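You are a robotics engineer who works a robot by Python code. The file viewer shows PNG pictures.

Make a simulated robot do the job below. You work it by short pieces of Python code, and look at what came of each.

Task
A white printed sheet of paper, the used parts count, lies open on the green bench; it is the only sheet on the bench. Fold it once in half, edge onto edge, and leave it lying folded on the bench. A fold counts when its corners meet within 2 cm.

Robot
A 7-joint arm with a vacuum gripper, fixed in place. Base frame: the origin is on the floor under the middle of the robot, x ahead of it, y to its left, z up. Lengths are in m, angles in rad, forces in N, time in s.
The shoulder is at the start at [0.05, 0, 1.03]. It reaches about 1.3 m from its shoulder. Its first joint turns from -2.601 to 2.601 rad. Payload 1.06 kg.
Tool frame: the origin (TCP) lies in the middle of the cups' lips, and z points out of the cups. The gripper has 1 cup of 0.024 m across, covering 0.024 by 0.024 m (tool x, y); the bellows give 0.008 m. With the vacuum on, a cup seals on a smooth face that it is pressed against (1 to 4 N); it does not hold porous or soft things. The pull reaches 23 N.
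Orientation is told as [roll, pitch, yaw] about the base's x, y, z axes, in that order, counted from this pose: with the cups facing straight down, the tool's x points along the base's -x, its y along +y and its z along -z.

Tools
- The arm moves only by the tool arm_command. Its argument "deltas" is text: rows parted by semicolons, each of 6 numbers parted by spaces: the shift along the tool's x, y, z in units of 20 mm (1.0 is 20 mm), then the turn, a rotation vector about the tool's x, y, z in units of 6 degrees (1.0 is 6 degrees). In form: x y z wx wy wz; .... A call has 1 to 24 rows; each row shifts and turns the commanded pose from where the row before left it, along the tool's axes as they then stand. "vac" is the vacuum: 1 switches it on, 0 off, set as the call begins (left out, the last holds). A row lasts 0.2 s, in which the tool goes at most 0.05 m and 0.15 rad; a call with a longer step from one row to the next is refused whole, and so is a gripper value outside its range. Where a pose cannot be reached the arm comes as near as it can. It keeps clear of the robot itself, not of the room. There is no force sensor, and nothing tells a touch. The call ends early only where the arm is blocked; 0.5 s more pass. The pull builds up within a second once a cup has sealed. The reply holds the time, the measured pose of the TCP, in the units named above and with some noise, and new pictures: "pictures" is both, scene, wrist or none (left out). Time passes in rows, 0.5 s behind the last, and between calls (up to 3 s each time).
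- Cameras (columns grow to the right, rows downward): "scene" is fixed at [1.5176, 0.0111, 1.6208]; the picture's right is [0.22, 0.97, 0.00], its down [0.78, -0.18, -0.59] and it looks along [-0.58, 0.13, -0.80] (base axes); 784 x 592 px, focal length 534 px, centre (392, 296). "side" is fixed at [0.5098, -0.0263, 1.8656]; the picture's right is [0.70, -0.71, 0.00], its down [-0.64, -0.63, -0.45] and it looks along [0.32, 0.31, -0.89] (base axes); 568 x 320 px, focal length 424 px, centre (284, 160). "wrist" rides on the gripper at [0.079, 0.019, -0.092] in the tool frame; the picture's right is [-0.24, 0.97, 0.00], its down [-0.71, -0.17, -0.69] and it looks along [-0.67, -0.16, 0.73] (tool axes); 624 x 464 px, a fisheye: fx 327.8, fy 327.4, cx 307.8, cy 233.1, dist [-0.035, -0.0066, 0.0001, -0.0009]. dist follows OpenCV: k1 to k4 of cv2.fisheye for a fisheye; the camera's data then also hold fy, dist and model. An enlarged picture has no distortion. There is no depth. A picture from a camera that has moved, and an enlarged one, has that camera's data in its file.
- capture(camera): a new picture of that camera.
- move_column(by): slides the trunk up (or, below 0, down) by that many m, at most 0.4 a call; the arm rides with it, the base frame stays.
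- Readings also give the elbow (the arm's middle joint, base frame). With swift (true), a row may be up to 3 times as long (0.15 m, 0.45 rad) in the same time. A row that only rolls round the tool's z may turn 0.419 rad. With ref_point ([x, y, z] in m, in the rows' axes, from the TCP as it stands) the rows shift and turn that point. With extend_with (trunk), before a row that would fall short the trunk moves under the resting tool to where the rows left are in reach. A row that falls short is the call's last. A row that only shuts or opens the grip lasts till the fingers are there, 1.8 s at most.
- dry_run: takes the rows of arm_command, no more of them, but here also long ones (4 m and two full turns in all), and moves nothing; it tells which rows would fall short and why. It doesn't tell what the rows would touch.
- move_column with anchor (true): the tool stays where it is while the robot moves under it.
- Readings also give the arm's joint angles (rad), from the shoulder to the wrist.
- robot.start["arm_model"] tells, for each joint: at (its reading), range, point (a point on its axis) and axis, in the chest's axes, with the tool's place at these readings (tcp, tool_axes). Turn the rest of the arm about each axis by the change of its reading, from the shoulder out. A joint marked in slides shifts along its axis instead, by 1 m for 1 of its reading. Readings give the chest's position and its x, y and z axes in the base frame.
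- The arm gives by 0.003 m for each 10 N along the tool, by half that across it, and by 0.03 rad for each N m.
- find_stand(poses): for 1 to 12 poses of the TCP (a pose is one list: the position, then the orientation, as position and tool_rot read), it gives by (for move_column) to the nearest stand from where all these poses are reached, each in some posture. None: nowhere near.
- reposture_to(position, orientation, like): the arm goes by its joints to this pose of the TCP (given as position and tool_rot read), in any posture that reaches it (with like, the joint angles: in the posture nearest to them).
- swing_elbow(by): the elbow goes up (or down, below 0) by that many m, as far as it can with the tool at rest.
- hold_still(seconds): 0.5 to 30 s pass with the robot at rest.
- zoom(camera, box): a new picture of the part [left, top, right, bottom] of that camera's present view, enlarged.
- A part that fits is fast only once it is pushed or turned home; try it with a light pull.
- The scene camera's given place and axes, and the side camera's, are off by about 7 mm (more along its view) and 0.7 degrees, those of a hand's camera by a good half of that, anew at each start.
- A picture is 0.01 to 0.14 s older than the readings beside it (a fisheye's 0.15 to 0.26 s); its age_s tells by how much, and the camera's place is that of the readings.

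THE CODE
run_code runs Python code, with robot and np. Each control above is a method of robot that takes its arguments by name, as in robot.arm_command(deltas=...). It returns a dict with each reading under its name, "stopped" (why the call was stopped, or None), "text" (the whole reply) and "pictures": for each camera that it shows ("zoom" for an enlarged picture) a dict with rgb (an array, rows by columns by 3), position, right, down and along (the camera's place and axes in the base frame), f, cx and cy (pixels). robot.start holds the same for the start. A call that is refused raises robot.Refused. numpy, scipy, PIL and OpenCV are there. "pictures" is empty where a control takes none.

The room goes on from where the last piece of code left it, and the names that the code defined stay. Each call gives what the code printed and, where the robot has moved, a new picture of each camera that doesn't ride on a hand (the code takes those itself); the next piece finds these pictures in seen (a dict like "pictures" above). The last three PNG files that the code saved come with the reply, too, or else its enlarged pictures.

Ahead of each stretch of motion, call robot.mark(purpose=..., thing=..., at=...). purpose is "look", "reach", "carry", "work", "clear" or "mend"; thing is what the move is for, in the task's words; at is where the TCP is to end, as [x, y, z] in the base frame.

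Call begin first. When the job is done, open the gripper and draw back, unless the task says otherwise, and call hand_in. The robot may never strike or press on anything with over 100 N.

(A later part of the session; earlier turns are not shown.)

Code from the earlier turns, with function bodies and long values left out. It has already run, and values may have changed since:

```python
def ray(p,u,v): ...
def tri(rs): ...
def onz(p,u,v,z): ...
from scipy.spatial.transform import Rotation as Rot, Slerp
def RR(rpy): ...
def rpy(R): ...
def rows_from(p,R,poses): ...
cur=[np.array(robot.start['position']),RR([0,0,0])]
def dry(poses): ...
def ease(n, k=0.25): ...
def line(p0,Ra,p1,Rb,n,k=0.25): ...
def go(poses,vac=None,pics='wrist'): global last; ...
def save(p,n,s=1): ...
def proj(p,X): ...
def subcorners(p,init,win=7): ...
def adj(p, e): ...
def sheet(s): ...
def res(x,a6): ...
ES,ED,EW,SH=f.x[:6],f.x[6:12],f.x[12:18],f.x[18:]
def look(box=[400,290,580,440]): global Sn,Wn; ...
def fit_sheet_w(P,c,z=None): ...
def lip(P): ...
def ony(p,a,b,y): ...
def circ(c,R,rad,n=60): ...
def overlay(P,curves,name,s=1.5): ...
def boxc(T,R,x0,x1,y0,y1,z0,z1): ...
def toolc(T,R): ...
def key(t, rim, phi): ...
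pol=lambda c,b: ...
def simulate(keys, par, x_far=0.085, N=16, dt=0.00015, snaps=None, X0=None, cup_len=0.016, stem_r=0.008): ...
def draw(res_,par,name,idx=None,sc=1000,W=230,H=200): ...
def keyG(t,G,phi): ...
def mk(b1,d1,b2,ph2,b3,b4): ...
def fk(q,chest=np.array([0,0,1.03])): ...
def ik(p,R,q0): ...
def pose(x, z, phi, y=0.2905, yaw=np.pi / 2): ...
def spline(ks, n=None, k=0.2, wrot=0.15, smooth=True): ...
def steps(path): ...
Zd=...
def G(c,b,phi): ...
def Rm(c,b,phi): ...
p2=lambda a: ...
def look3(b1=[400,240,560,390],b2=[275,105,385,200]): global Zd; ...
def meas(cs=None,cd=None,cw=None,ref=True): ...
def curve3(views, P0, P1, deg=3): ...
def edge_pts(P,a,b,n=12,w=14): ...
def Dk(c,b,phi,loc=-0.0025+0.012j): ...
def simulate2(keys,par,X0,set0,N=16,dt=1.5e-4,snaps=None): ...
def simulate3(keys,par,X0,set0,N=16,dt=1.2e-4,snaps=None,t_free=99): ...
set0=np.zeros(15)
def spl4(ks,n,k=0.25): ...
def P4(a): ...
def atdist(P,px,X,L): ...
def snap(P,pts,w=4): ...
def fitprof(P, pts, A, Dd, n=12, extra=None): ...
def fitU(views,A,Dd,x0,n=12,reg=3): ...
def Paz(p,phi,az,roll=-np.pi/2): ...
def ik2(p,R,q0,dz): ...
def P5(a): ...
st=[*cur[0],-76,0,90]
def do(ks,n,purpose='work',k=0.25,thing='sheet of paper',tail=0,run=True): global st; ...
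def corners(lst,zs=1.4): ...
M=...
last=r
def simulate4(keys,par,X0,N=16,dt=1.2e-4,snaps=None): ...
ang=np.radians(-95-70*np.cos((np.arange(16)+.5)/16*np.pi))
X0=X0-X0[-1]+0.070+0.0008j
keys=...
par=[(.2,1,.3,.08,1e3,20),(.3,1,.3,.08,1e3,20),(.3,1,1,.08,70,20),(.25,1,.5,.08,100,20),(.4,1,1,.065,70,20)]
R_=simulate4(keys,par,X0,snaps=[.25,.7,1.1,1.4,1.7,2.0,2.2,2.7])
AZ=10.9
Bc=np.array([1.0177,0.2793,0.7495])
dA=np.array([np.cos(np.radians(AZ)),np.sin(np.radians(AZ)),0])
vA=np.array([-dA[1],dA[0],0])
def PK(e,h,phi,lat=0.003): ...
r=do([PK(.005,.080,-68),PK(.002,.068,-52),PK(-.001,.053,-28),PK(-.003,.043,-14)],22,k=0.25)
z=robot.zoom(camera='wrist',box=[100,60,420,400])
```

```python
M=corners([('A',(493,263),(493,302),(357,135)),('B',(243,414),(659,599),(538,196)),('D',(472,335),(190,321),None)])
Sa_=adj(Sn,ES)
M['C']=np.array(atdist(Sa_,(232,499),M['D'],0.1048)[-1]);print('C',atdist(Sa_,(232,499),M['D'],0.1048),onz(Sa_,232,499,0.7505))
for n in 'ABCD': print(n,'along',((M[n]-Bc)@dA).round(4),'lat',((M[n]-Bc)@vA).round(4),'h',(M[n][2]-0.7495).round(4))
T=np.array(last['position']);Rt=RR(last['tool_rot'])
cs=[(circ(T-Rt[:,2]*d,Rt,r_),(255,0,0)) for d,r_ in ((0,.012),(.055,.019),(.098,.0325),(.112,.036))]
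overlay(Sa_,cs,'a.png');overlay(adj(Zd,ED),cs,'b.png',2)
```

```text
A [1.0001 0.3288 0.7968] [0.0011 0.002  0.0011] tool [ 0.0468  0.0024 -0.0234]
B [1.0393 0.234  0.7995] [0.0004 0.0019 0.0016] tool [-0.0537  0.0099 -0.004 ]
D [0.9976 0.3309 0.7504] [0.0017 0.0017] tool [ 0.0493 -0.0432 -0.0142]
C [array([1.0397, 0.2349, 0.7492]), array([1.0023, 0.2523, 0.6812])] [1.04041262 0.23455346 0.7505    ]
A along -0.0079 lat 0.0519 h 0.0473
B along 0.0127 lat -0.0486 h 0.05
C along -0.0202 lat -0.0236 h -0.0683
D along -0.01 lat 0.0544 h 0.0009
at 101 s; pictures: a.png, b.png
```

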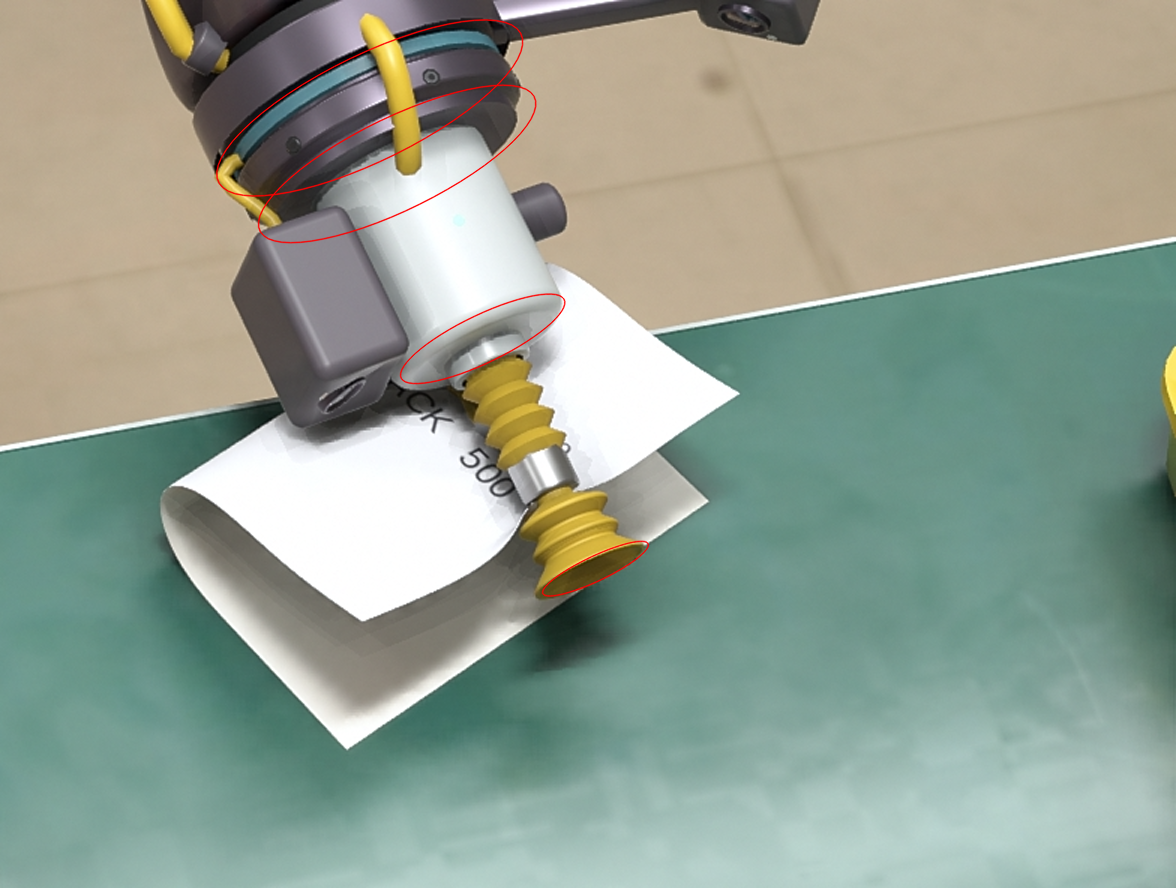

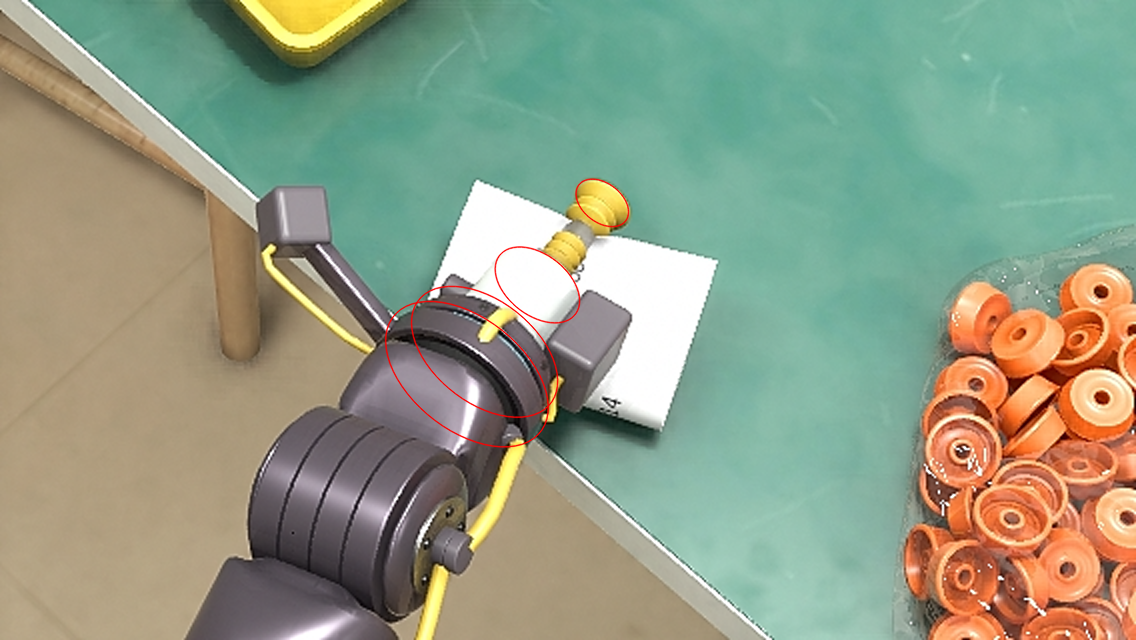

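```python
r=do([PK(-.004,.032,-6),PK(-.005,.0245,-3)],10,k=0.3)
look3([410,270,530,360],[280,115,380,205])
z=robot.zoom(camera='wrist',box=[100,60,420,460]);save(z['pictures']['zoom'],'c.png',1.4)
```

```text
[0.003 0.029] every row is in reach
clock: 103.9
position: [1.0294, 0.2868, 0.7734]
tool_rot: [1.517, 0.003, -1.38]
joint angles: [-0.304, 1.672, 0.176, 0.176, -0.632, -0.192, 2.203]
elbow: [0.7465, 0.2188, 0.7753]
joints allow a turn about the tool's z of: [0.873, -5.236]
trunk travel left (down, up): [-0.195, 0.515]
chest position: [0.0013, 0.0003, 0.7]
chest axes: [[1.0, 0.0, -0.0001], [0.0, 1.0, -0.0001], [0.0001, 0.0001, 1.0]]
cmd [1.0304 0.2844 0.7725] [ 1.518  0.    -1.381]
None
at 104 s; pictures: scene, side, s.png, d.png, c.png
```

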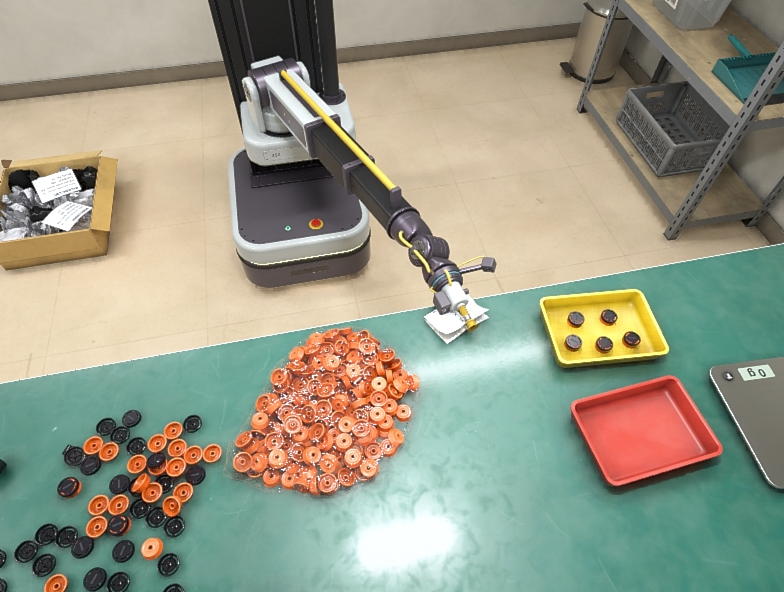

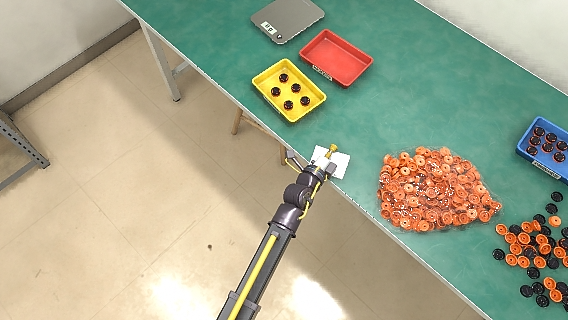

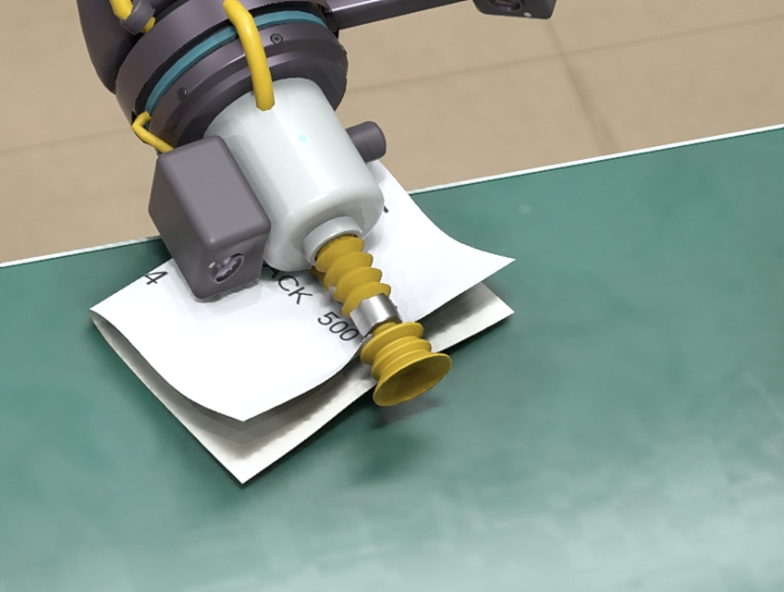

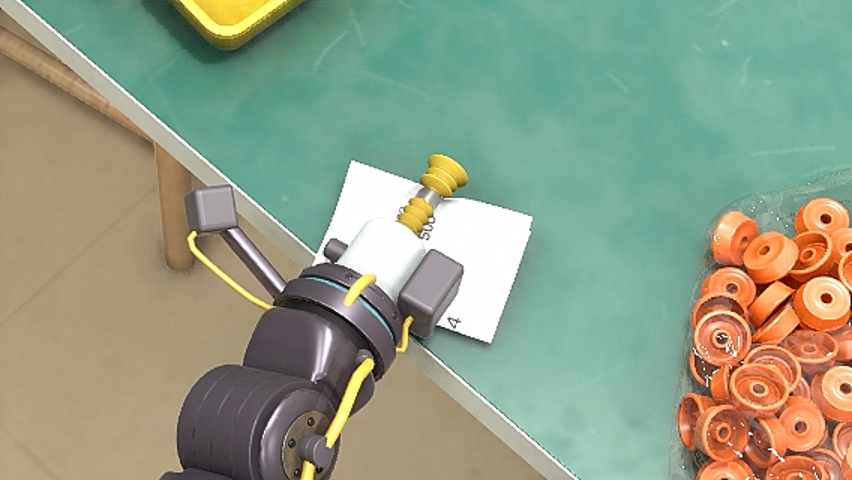

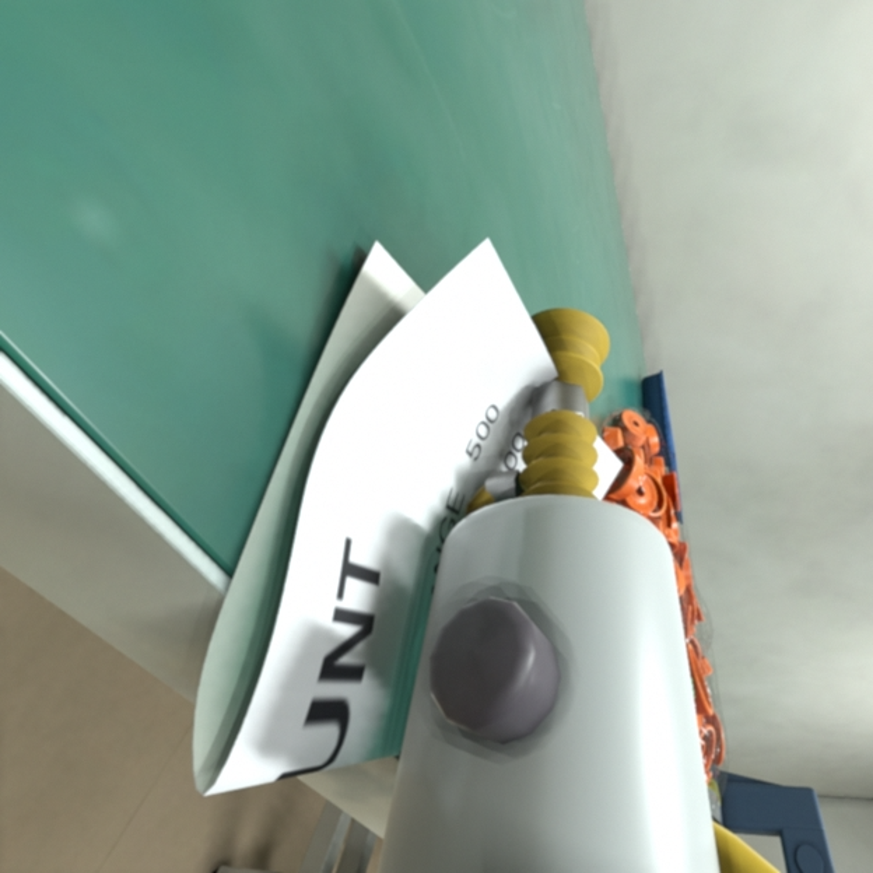

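```python
M=corners([('A',(516,259),(488,237),(351,160)),('B',(245,421),(623,465),(533,216)),('D',(515,312),(377,239),None),('F1',(90,311),None,(491,343))])
Sa_=adj(Sn,ES)
print('C',atdist(Sa_,(243,484),M['D'],0.1048),onz(Sa_,243,484,0.7505))
print('F2',atdist(adj(z['pictures']['zoom'],EW),(204/1.4,795/1.4),M['F1'],0.1048))
r=do([PK(-.005,.0195,-1.5)],6,k=0.3,tail=4)
look3([410,270,530,360],[280,115,380,205])
z=robot.zoom(camera='wrist',box=[100,60,420,460]);save(z['pictures']['zoom'],'c.png',1.4)
```

```text
A [0.9959 0.3277 0.7746] [0.001  0.0016 0.0006] tool [ 0.0465 -0.0003 -0.0252]
B [1.0365 0.2324 0.7806] [0.0007 0.0014 0.0008] tool [-0.0548  0.0072 -0.0037]
D [1.0012 0.3295 0.7535] [0.0014 0.0014] tool [ 0.0472 -0.0211 -0.0184]
F1 [0.9743 0.2044 0.7544] [0.0002 0.0002] tool [-0.0706 -0.0225 -0.0686]
C [array([1.041 , 0.2325, 0.7542]), array([1.003 , 0.2501, 0.6851])] [1.03899967 0.23342381 0.7505    ]
F2 [array([0.9359, 0.3019, 0.7541]), array([0.9599, 0.1938, 0.6512])]
[0.001 0.006] every row is in reach
clock: 106.0
position: [1.0295, 0.2847, 0.7693]
tool_rot: [1.542, -0.001, -1.38]
joint angles: [-0.304, 1.662, 0.176, 0.176, -0.768, -0.162, 2.334]
elbow: [0.7444, 0.2179, 0.7669]
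joints allow a turn about the tool's z of: [0.698, -5.411]
trunk travel left (down, up): [-0.195, 0.515]
chest position: [0.0013, 0.0003, 0.7]
chest axes: [[1.0, 0.0, 0.0], [0.0, 1.0, -0.0001], [0.0, 0.0001, 1.0]]
cmd [1.0304 0.2844 0.768 ] [ 1.545  0.    -1.381]
None
at 106 s; pictures: scene, side, s.png, d.png, c.png
```

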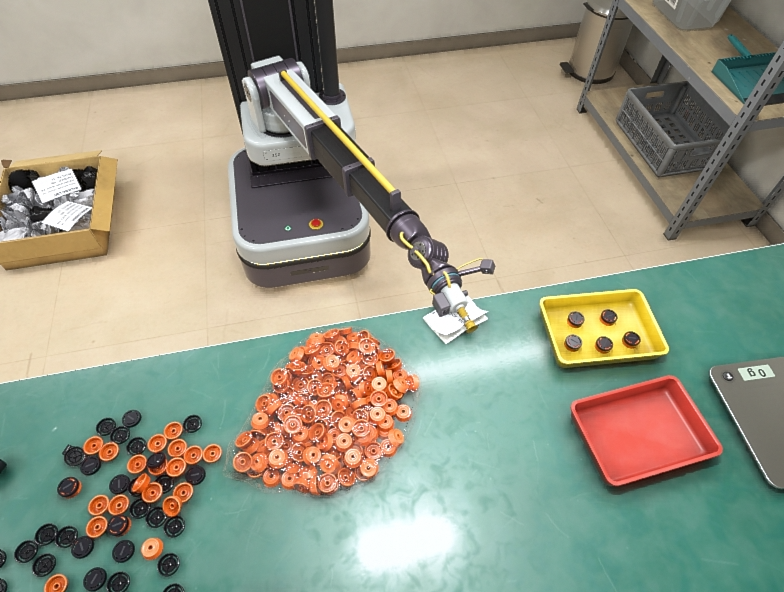

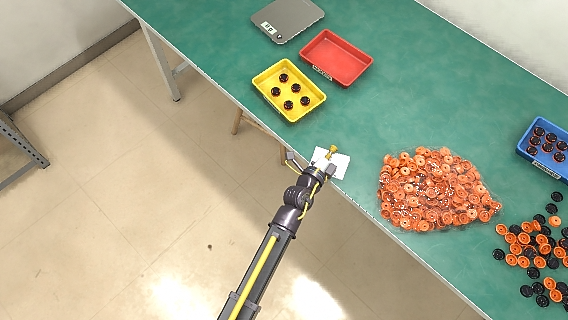

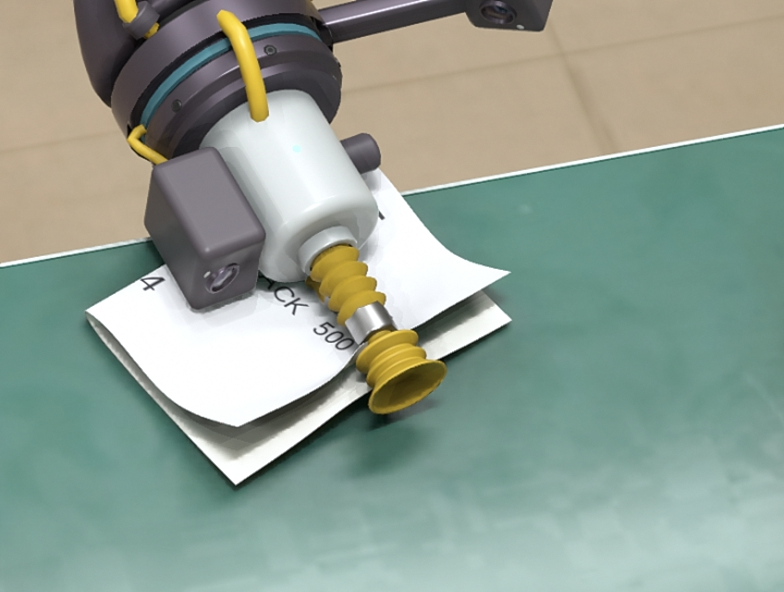

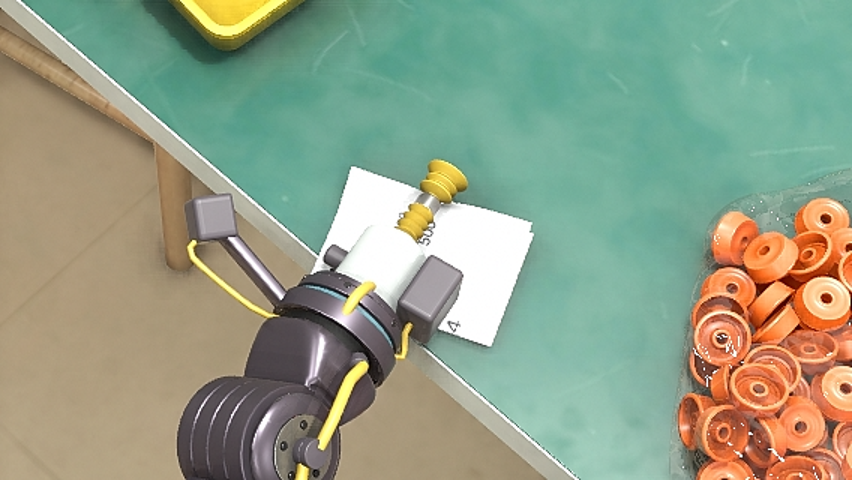

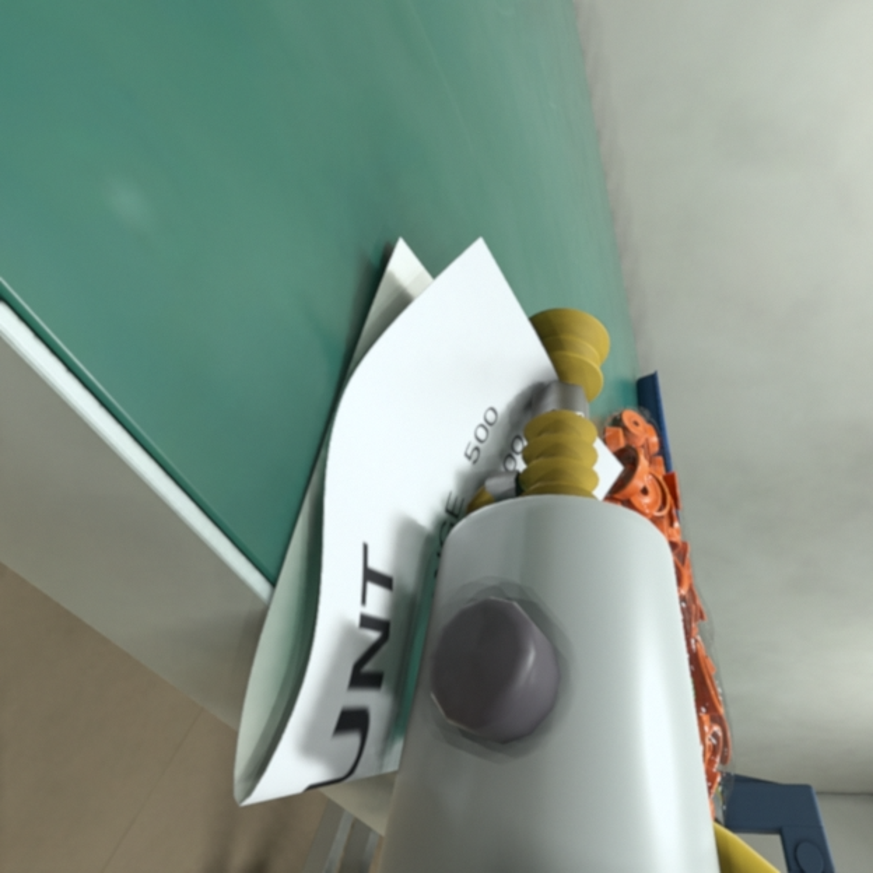

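```python
r=do([PK(-.004,.045,-3)],7,k=0.35,purpose='clear')
look3([410,270,530,360],[280,115,380,205])
z=robot.zoom(camera='wrist',box=[60,60,420,460]);save(z['pictures']['zoom'],'c.png',1.4)
```

```text
[0.005 0.006] every row is in reach
clock: 107.9
position: [1.03, 0.2841, 0.7947]
tool_rot: [1.522, -0.003, -1.379]
joint angles: [-0.304, 1.695, 0.178, 0.178, -0.586, -0.206, 2.15]
elbow: [0.7457, 0.2187, 0.7916]
joints allow a turn about the tool's z of: [0.873, -5.061]
trunk travel left (down, up): [-0.195, 0.515]
chest position: [0.0013, 0.0002, 0.7]
chest axes: [[1.0, 0.0, 0.0], [0.0, 1.0, -0.0001], [0.0, 0.0001, 1.0]]
cmd [1.0313 0.2846 0.793 ] [ 1.518  0.    -1.381]
None
at 108 s; pictures: scene, side, s.png, d.png, c.png
```

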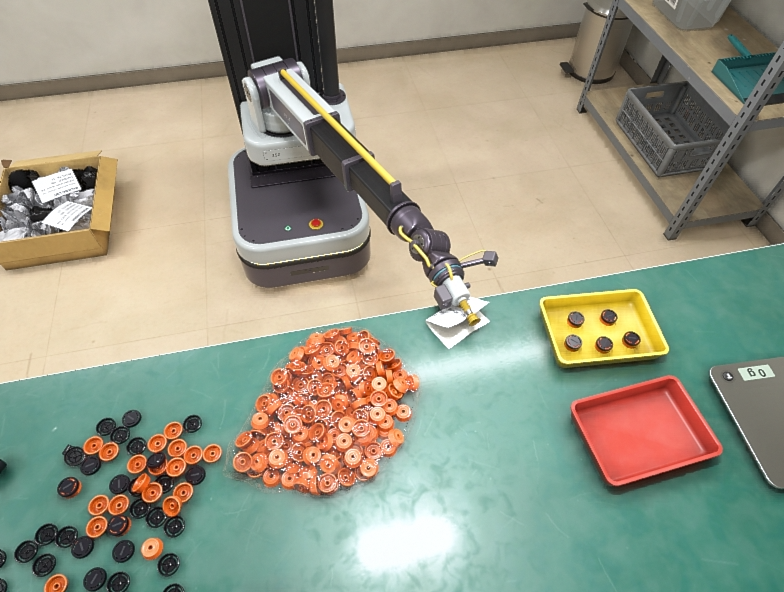

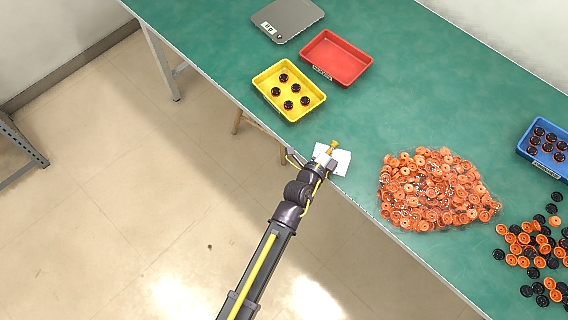

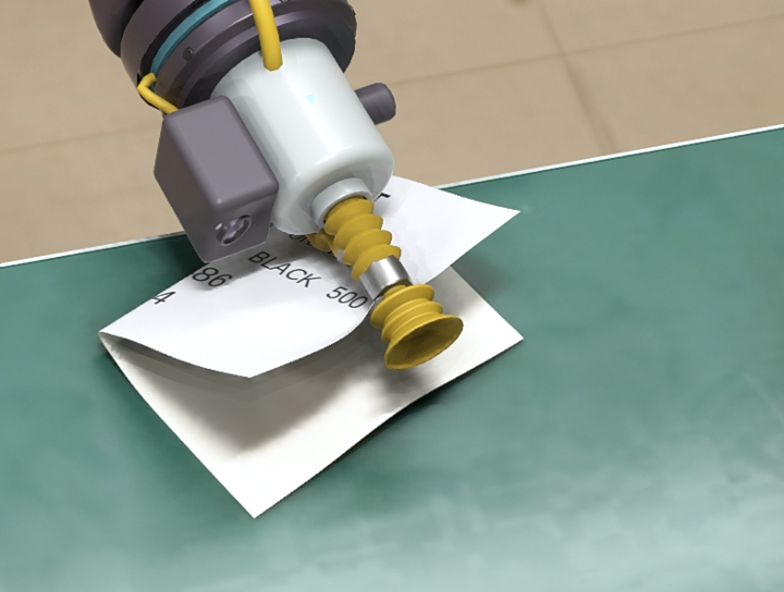

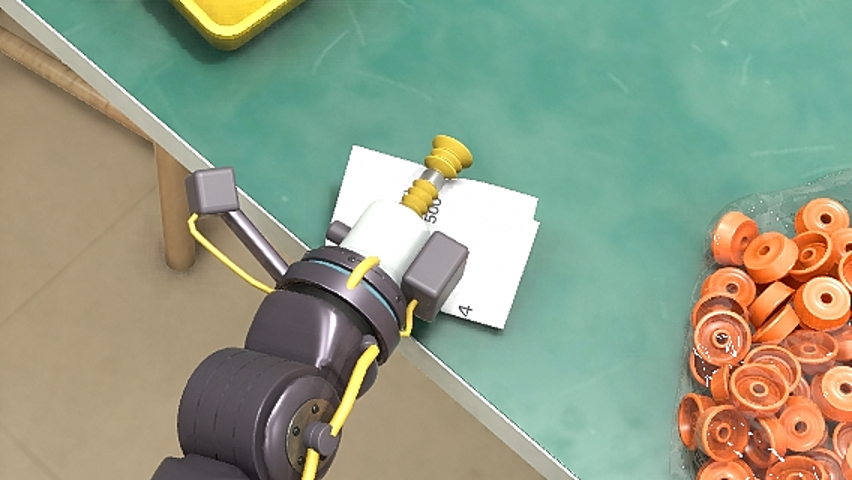

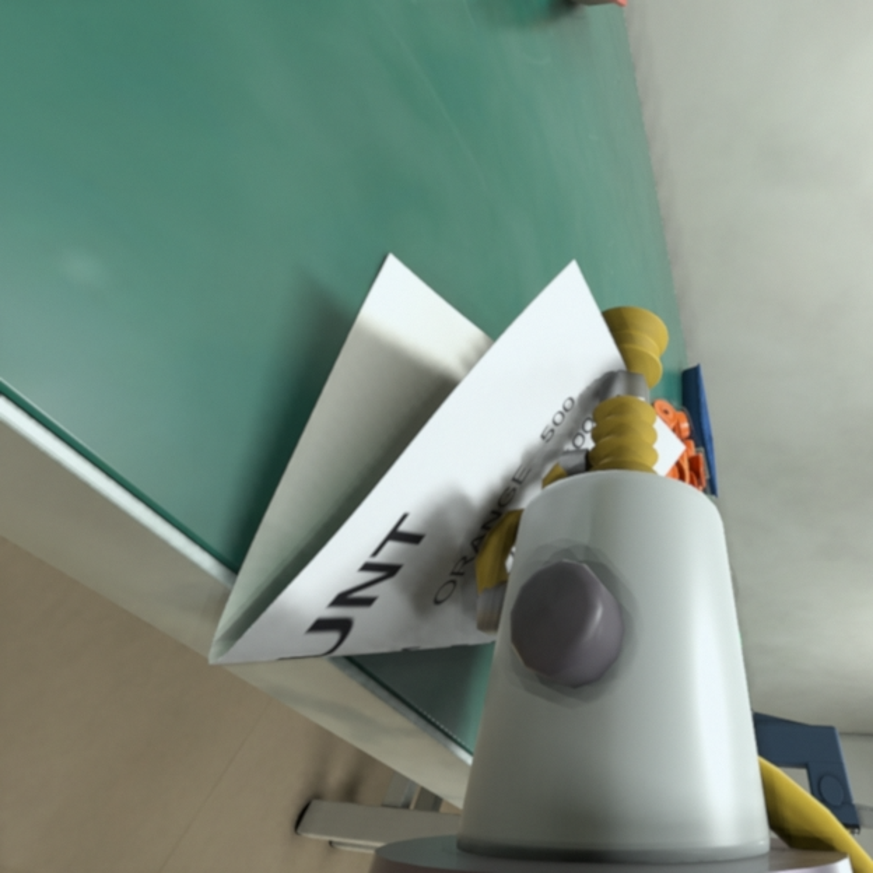

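```python
M=corners([('A',(520,211),(575,260),(352,146)),('B',(251,378),(686,446),(537,198)),('D',(524,339),(389,253),None),('C',(255,518),None,(539,223)),('F1',(98,333),None,(503,330))])
ZW2=adj(z['pictures']['zoom'],EW)
print('F2',atdist(ZW2,(208/1.4,662/1.4),M['F1'],0.1048),atdist(ZW2,(208/1.4,662/1.4),M['D'],0.074))
print([ (a,b,np.linalg.norm(M[a]-M[b]).round(4)) for a,b in (('B','F1'),('C','F1'),('A','D'),('B','C'))])
save(robot.zoom(camera='scene',box=[450,300,490,332])['pictures']['zoom'],'a.png')
save(robot.zoom(camera='wrist',box=[255,205,345,305])['pictures']['zoom'],'b.png',1.2)
save(robot.zoom(camera='side',box=[315,135,350,165])['pictures']['zoom'],'d.png',1.5)
```

```text
A [0.9932 0.3253 0.7974] [0.001  0.0011 0.0012] tool [ 0.0474  0.0014 -0.0284]
B [1.0356 0.2319 0.8036] [0.0006 0.0011 0.0011] tool [-0.0523  0.0085 -0.0049]
D [1.0095 0.3288 0.7515] [0.0005 0.0005] tool [ 0.048  -0.0436 -0.0095]
C [1.05   0.2339 0.7494] [0. 0.] tool [-0.0529 -0.0449  0.0123]
F1 [0.9837 0.2043 0.7566] [0.0001 0.0001] tool [-0.0694 -0.0412 -0.0587]
F2 [array([0.942 , 0.3004, 0.7531]), array([0.9666, 0.2307, 0.6566])] [array([0.9396, 0.3074, 0.7628]), array([0.9439, 0.2951, 0.7457])]
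[('B', 'F1', np.float64(0.0753)), ('C', 'F1', np.float64(0.073)), ('A', 'D', np.float64(0.0489)), ('B', 'C', np.float64(0.0561))]
at 108 s; pictures: a.png, b.png, d.png
```

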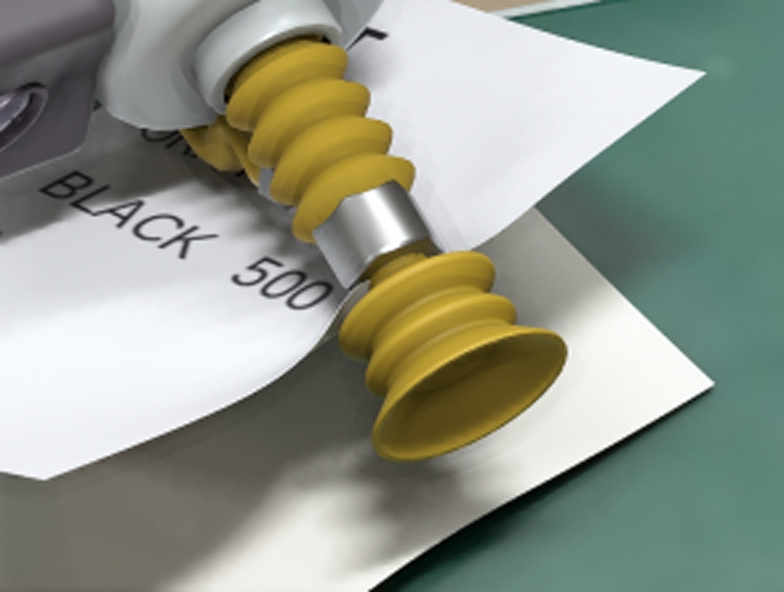

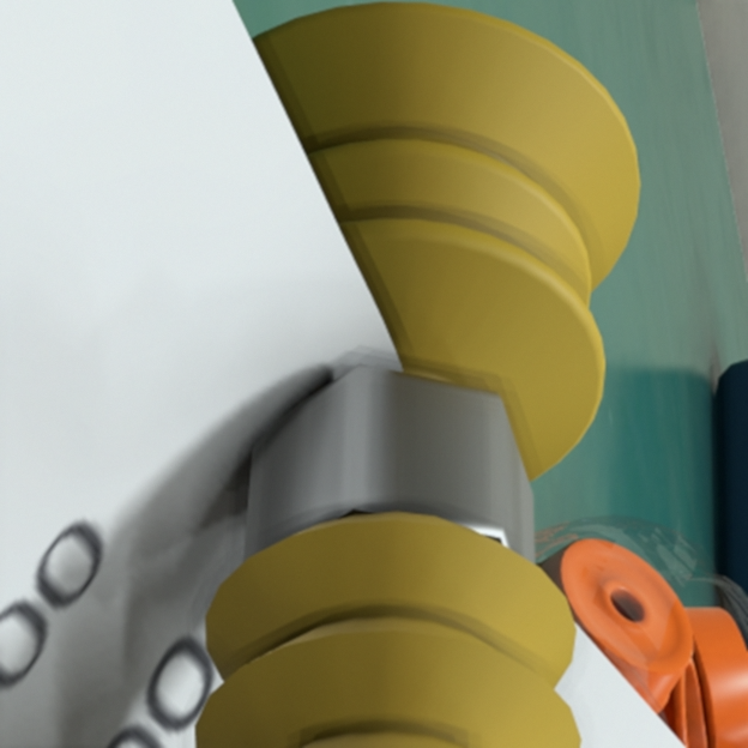

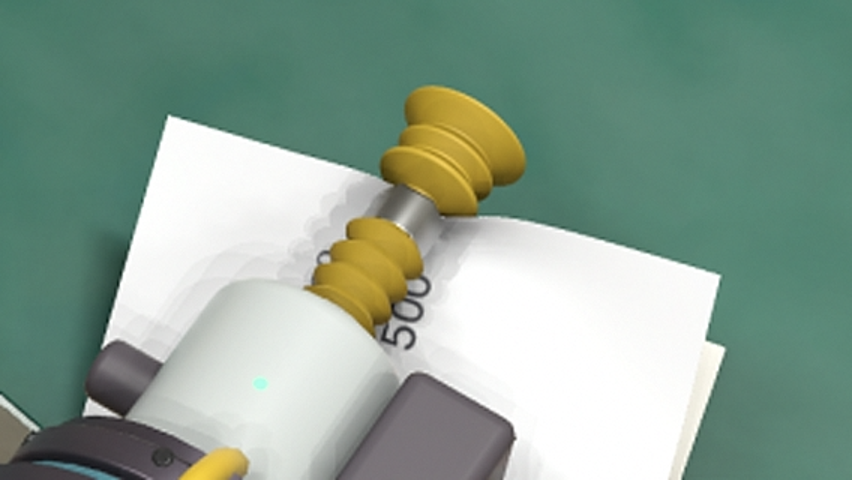

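```python
def rollrows(p0,R0_,ang,n,shift=(0,0,0),k=0.3):
    return [(p0+np.array(shift)*s,R0_@Rot.from_rotvec([0,0,np.radians(ang)*s]).as_matrix()) for s in ease(n,k)]
Rlev=cur[1].copy();plev=cur[0].copy()
path=rollrows(plev,Rlev,45,10)
print(path[-1][1].round(2));d=dry(path)['text'];print(d,steps(path))
if 'every row' in d:
    robot.mark(purpose='clear',thing='sheet of paper',at=[float(a) for a in plev])
    r=go(path)
    look3([410,270,530,360],[280,115,380,205])
    z=robot.zoom(camera='wrist',box=[60,60,420,460]);save(z['pictures']['zoom'],'c.png',1.4)
```

```text
[[-0.1   0.17  0.98]
 [ 0.7  -0.69  0.19]
 [ 0.71  0.71 -0.05]]
every row is in reach [0.    0.112]
clock: 110.4
position: [1.0304, 0.2845, 0.795]
tool_rot: [1.496, 0.781, -1.429]
joint angles: [-0.304, 1.696, 0.178, 0.178, -0.567, -0.209, 2.916]
elbow: [0.7459, 0.2178, 0.7933]
joints allow a turn about the tool's z of: [0.0, -5.934]
trunk travel left (down, up): [-0.195, 0.515]
chest position: [0.0013, 0.0003, 0.7]
chest axes: [[1.0, 0.0, -0.0001], [0.0, 1.0, -0.0001], [0.0001, 0.0001, 1.0]]
cmd [1.0313 0.2846 0.793 ] [ 1.497  0.784 -1.433]
at 110 s; pictures: scene, side, s.png, d.png, c.png
```

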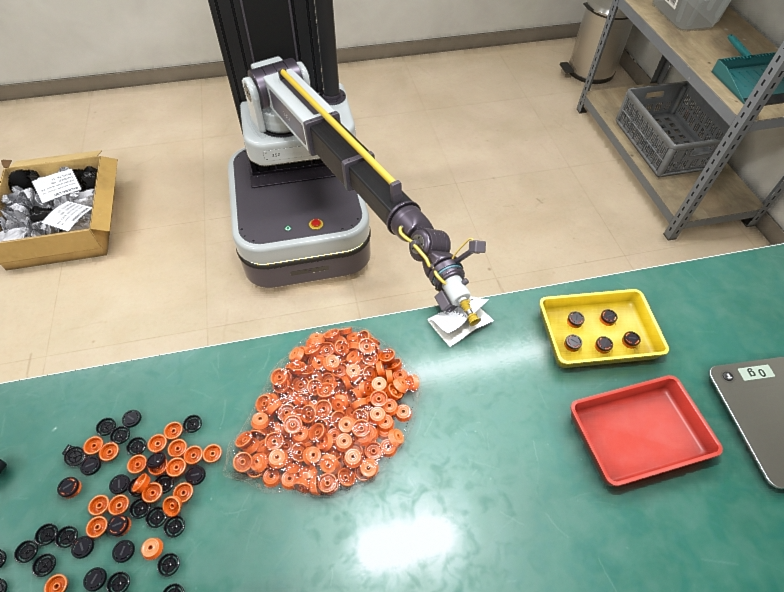

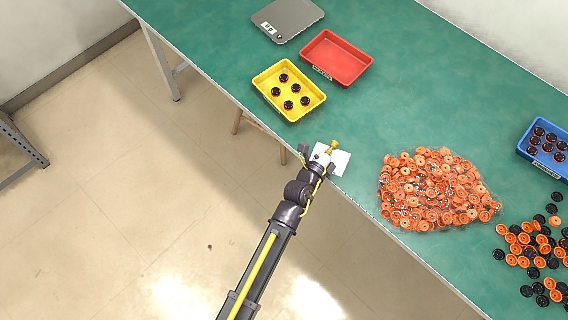

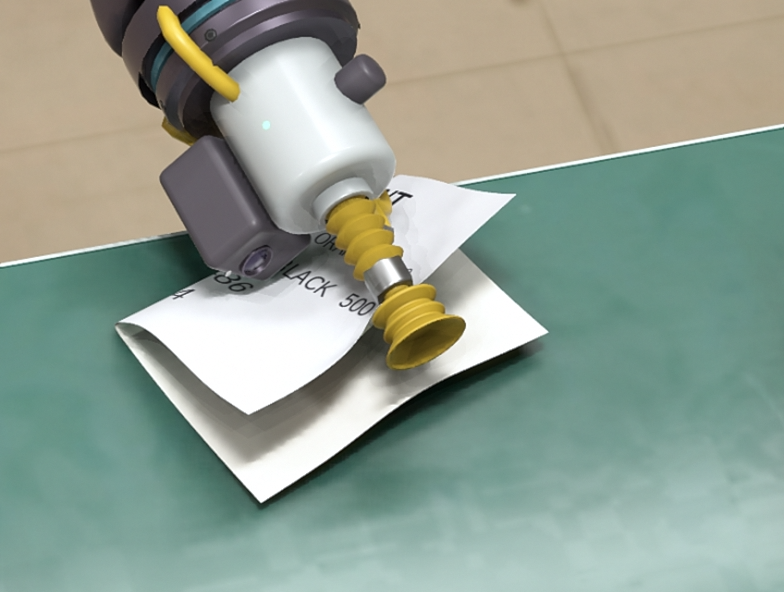

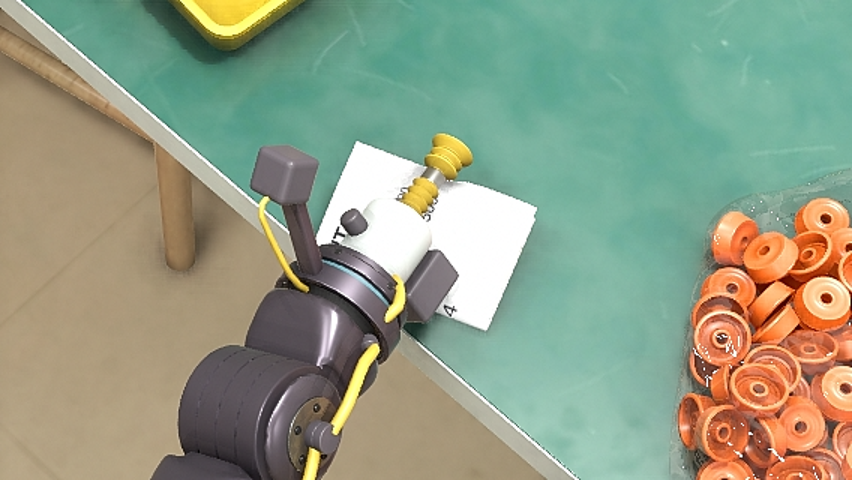

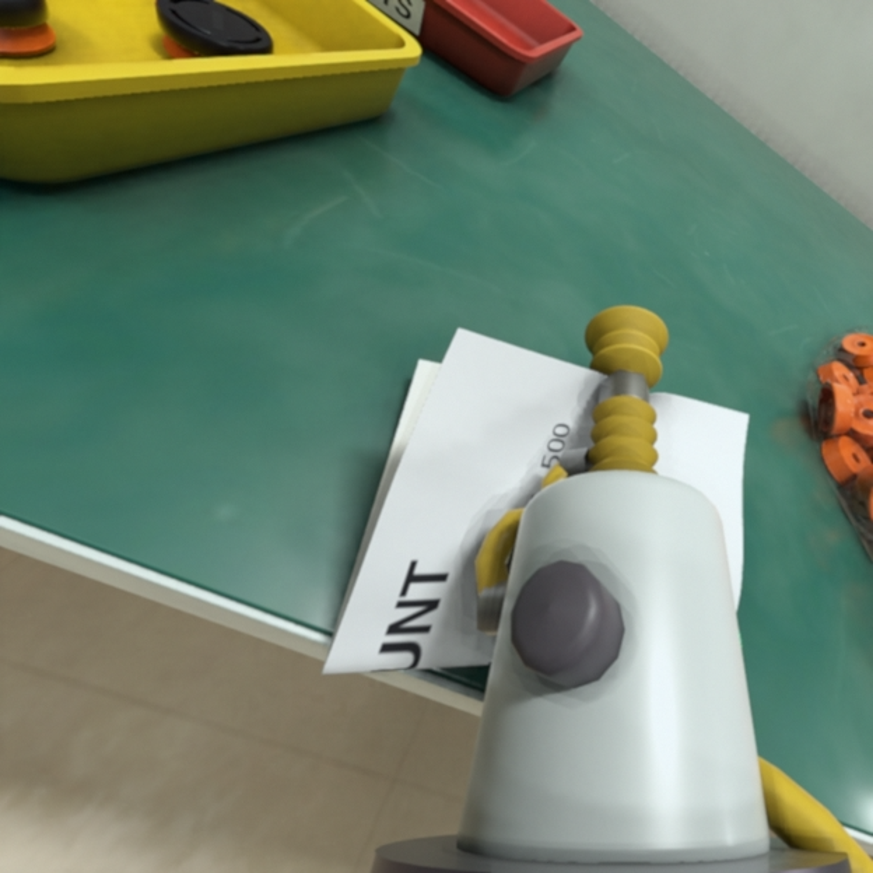

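```python
M=corners([('A',(516,194),(459,328),(357,141)),('B',(248,414),(748,414),(536,206)),('D',(549,333),(418,359),None),('F1',(115,324),None,(486,332))])
Sa_=adj(Sn,ES);print('C',atdist(Sa_,(261,504),M['D'],0.104))
a=robot.zoom(camera='scene',box=[455,302,485,326])['pictures']['zoom'];save(a,'a.png')
b=robot.zoom(camera='wrist',box=[255,205,365,305])['pictures']['zoom'];save(b,'b.png',1.2)
d=robot.zoom(camera='side',box=[315,135,350,165])['pictures']['zoom'];save(d,'d.png',1.5)
```

```text
A [0.9932 0.3224 0.8057] [0.0003 0.0008 0.001 ] tool [ 0.0379 -0.0248 -0.0297]
B [1.0383 0.2319 0.789 ] [0.0008 0.0007 0.001 ] tool [-0.0419  0.0331 -0.0021]
D [1.0144 0.3332 0.7607] [0.0003 0.0003] tool [ 0.0117 -0.0604 -0.0045]
F1 [0.9786 0.2111 0.7515] [0.0001 0.0001] tool [-0.077   0.0104 -0.0627]
C [array([1.0492, 0.2353, 0.7556]), array([1.0182, 0.2501, 0.6983])]
at 110 s; pictures: a.png, b.png, d.png
```

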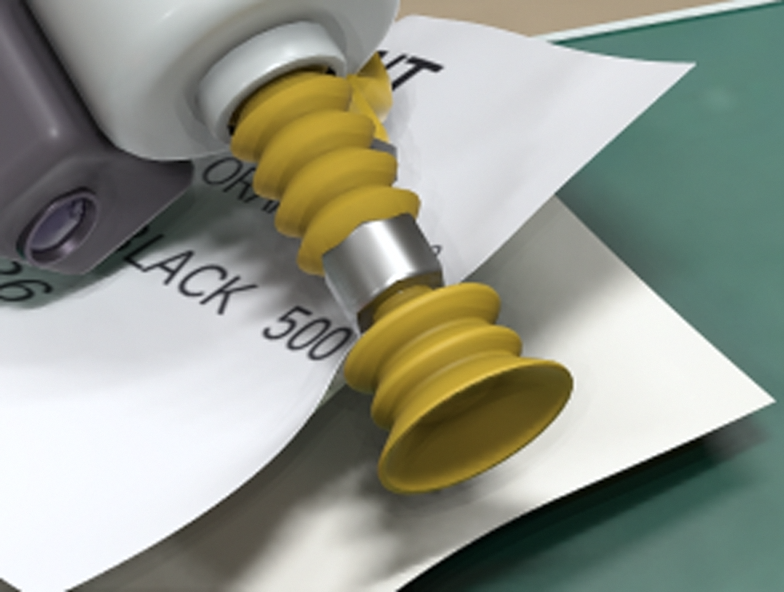

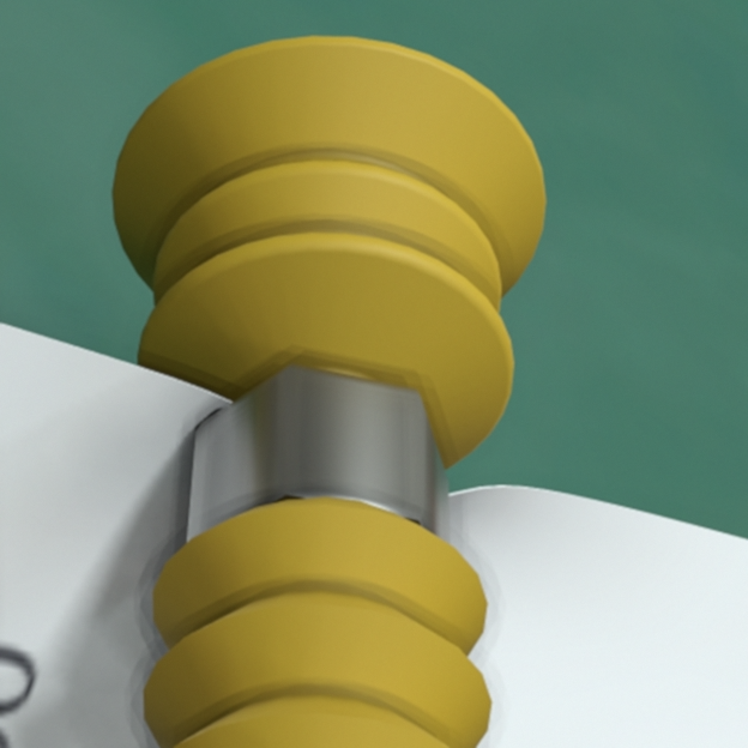

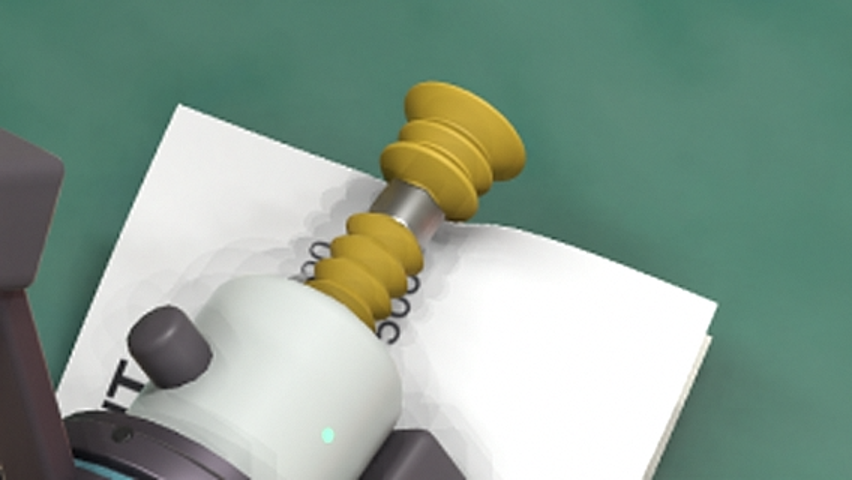

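```python
st=[*cur[0],-3,AZ,AZ-90-45];print(np.abs(P5(st)[1]-cur[1]).max())
def axis(phi,az): return np.array([np.cos(np.radians(phi))*np.cos(np.radians(az)),np.cos(np.radians(phi))*np.sin(np.radians(az)),np.sin(np.radians(phi))])
def byPin(pin,phi,az,roll): return (*(np.array(pin)+0.018*axis(phi,az)),phi,az,az-90-roll)
ks=[byPin([1.028,.288,.792],-20,18,52),byPin([1.044,.295,.785],-32,23,72),byPin([1.056,.300,.779],-37,25,90)]
q=np.array(last['joint angles'])
for a in ks: q=ik2(*P5(a),q,-0.33);print(q.round(2))
r=do(ks,16,purpose='mend',k=0.3)
look3([415,275,545,375],[290,105,390,195])
z=robot.zoom(camera='wrist',box=[120,120,500,460]);save(z['pictures']['zoom'],'c.png',1.4)
```

```text
2.220446049250313e-16
[-0.28  1.75  0.19  0.19  0.06 -0.53  2.41]
[-0.27  1.77  0.21  0.21  0.16 -0.77  2.64]
[-0.27  1.77  0.23  0.23  0.18 -0.86  2.92]
[0.005 0.108] every row is in reach
clock: 114.1
position: [1.0697, 0.3068, 0.7703]
tool_rot: [0.007, 0.925, -2.7]
joint angles: [-0.269, 1.772, 0.225, 0.225, 0.175, -0.862, 2.922]
elbow: [0.8359, 0.2189, 0.8665]
joints allow a turn about the tool's z of: [0.0, -5.934]
trunk travel left (down, up): [-0.195, 0.515]
chest position: [0.0014, 0.0003, 0.7]
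chest axes: [[1.0, 0.0, -0.0001], [0.0, 1.0, -0.0001], [0.0001, 0.0001, 1.0]]
cmd [1.069  0.3061 0.7682] [-0.     0.925 -2.705]
None
at 114 s; pictures: scene, side, s.png, d.png, c.png
```

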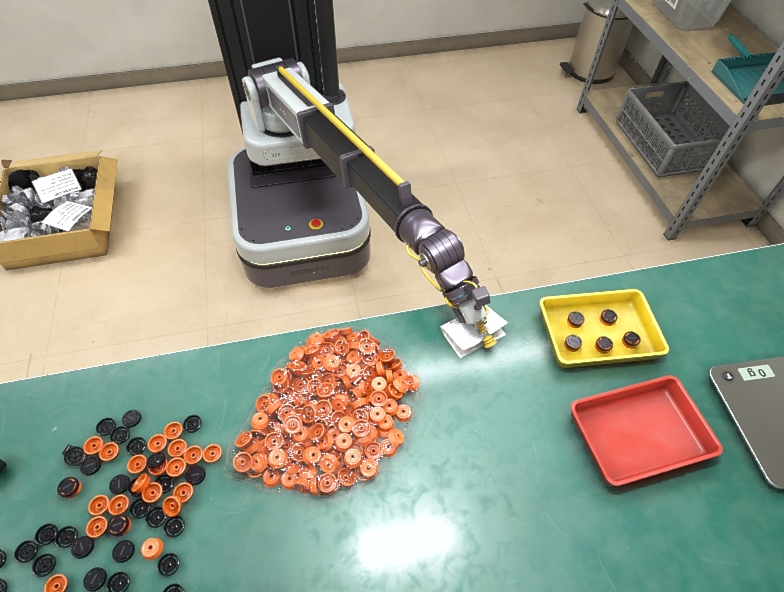

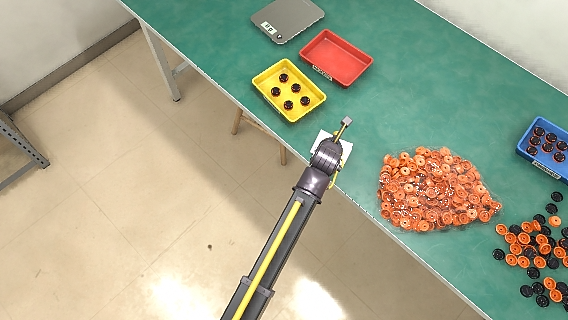

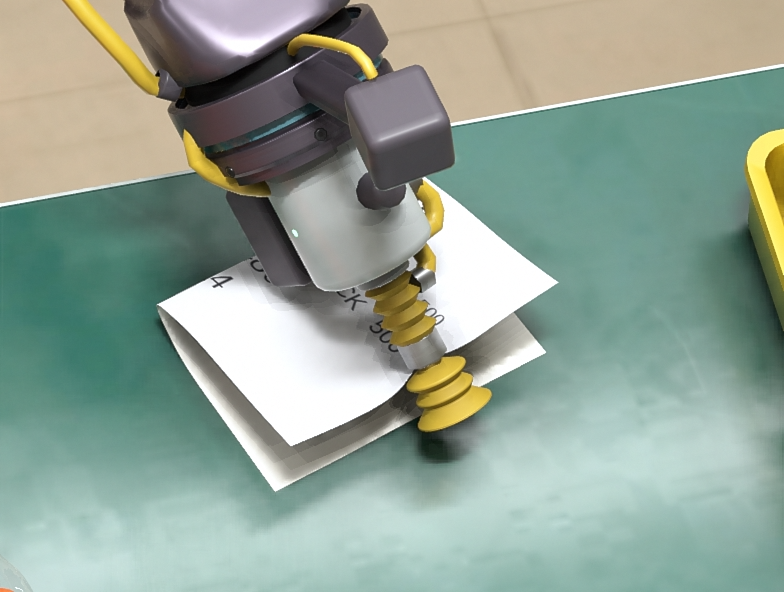

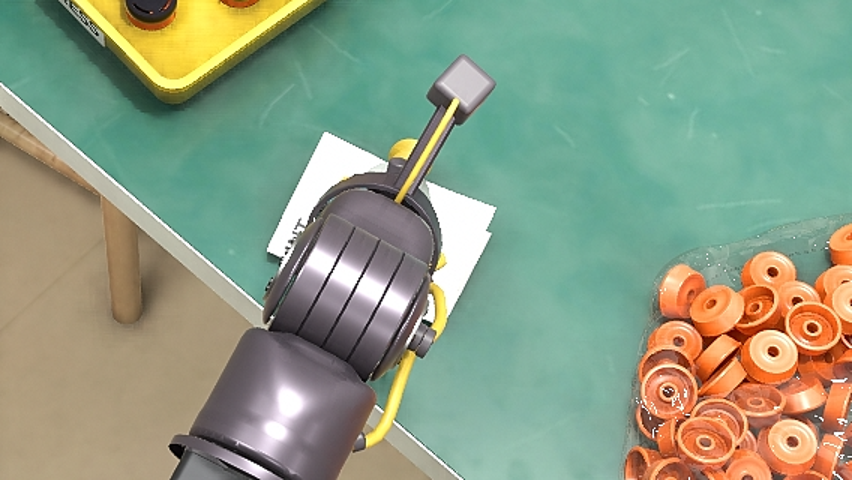

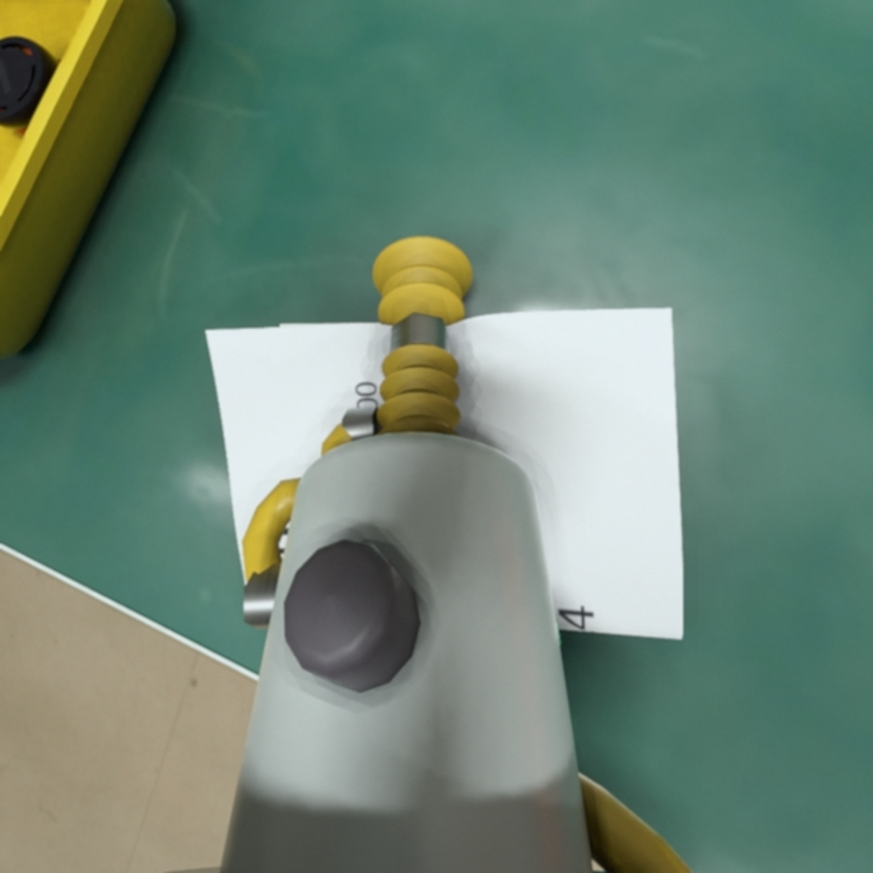

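```python
print(st, cur)
look3([415,275,545,375],[290,105,390,195])
```

```text
[np.float64(1.0690285724716773), np.float64(0.3060753231183705), np.float64(0.7681673295832632), -37, 25, -155] [array([1.06902857, 0.30607532, 0.76816733]), array([[ 5.45429642e-01,  4.22618262e-01,  7.23809582e-01],
       [ 2.54338019e-01, -9.06307787e-01,  3.37517951e-01],
       [ 7.98635510e-01, -8.79297763e-17, -6.01815023e-01]])]
at 114 s; pictures: w.png, s.png, d.png
```

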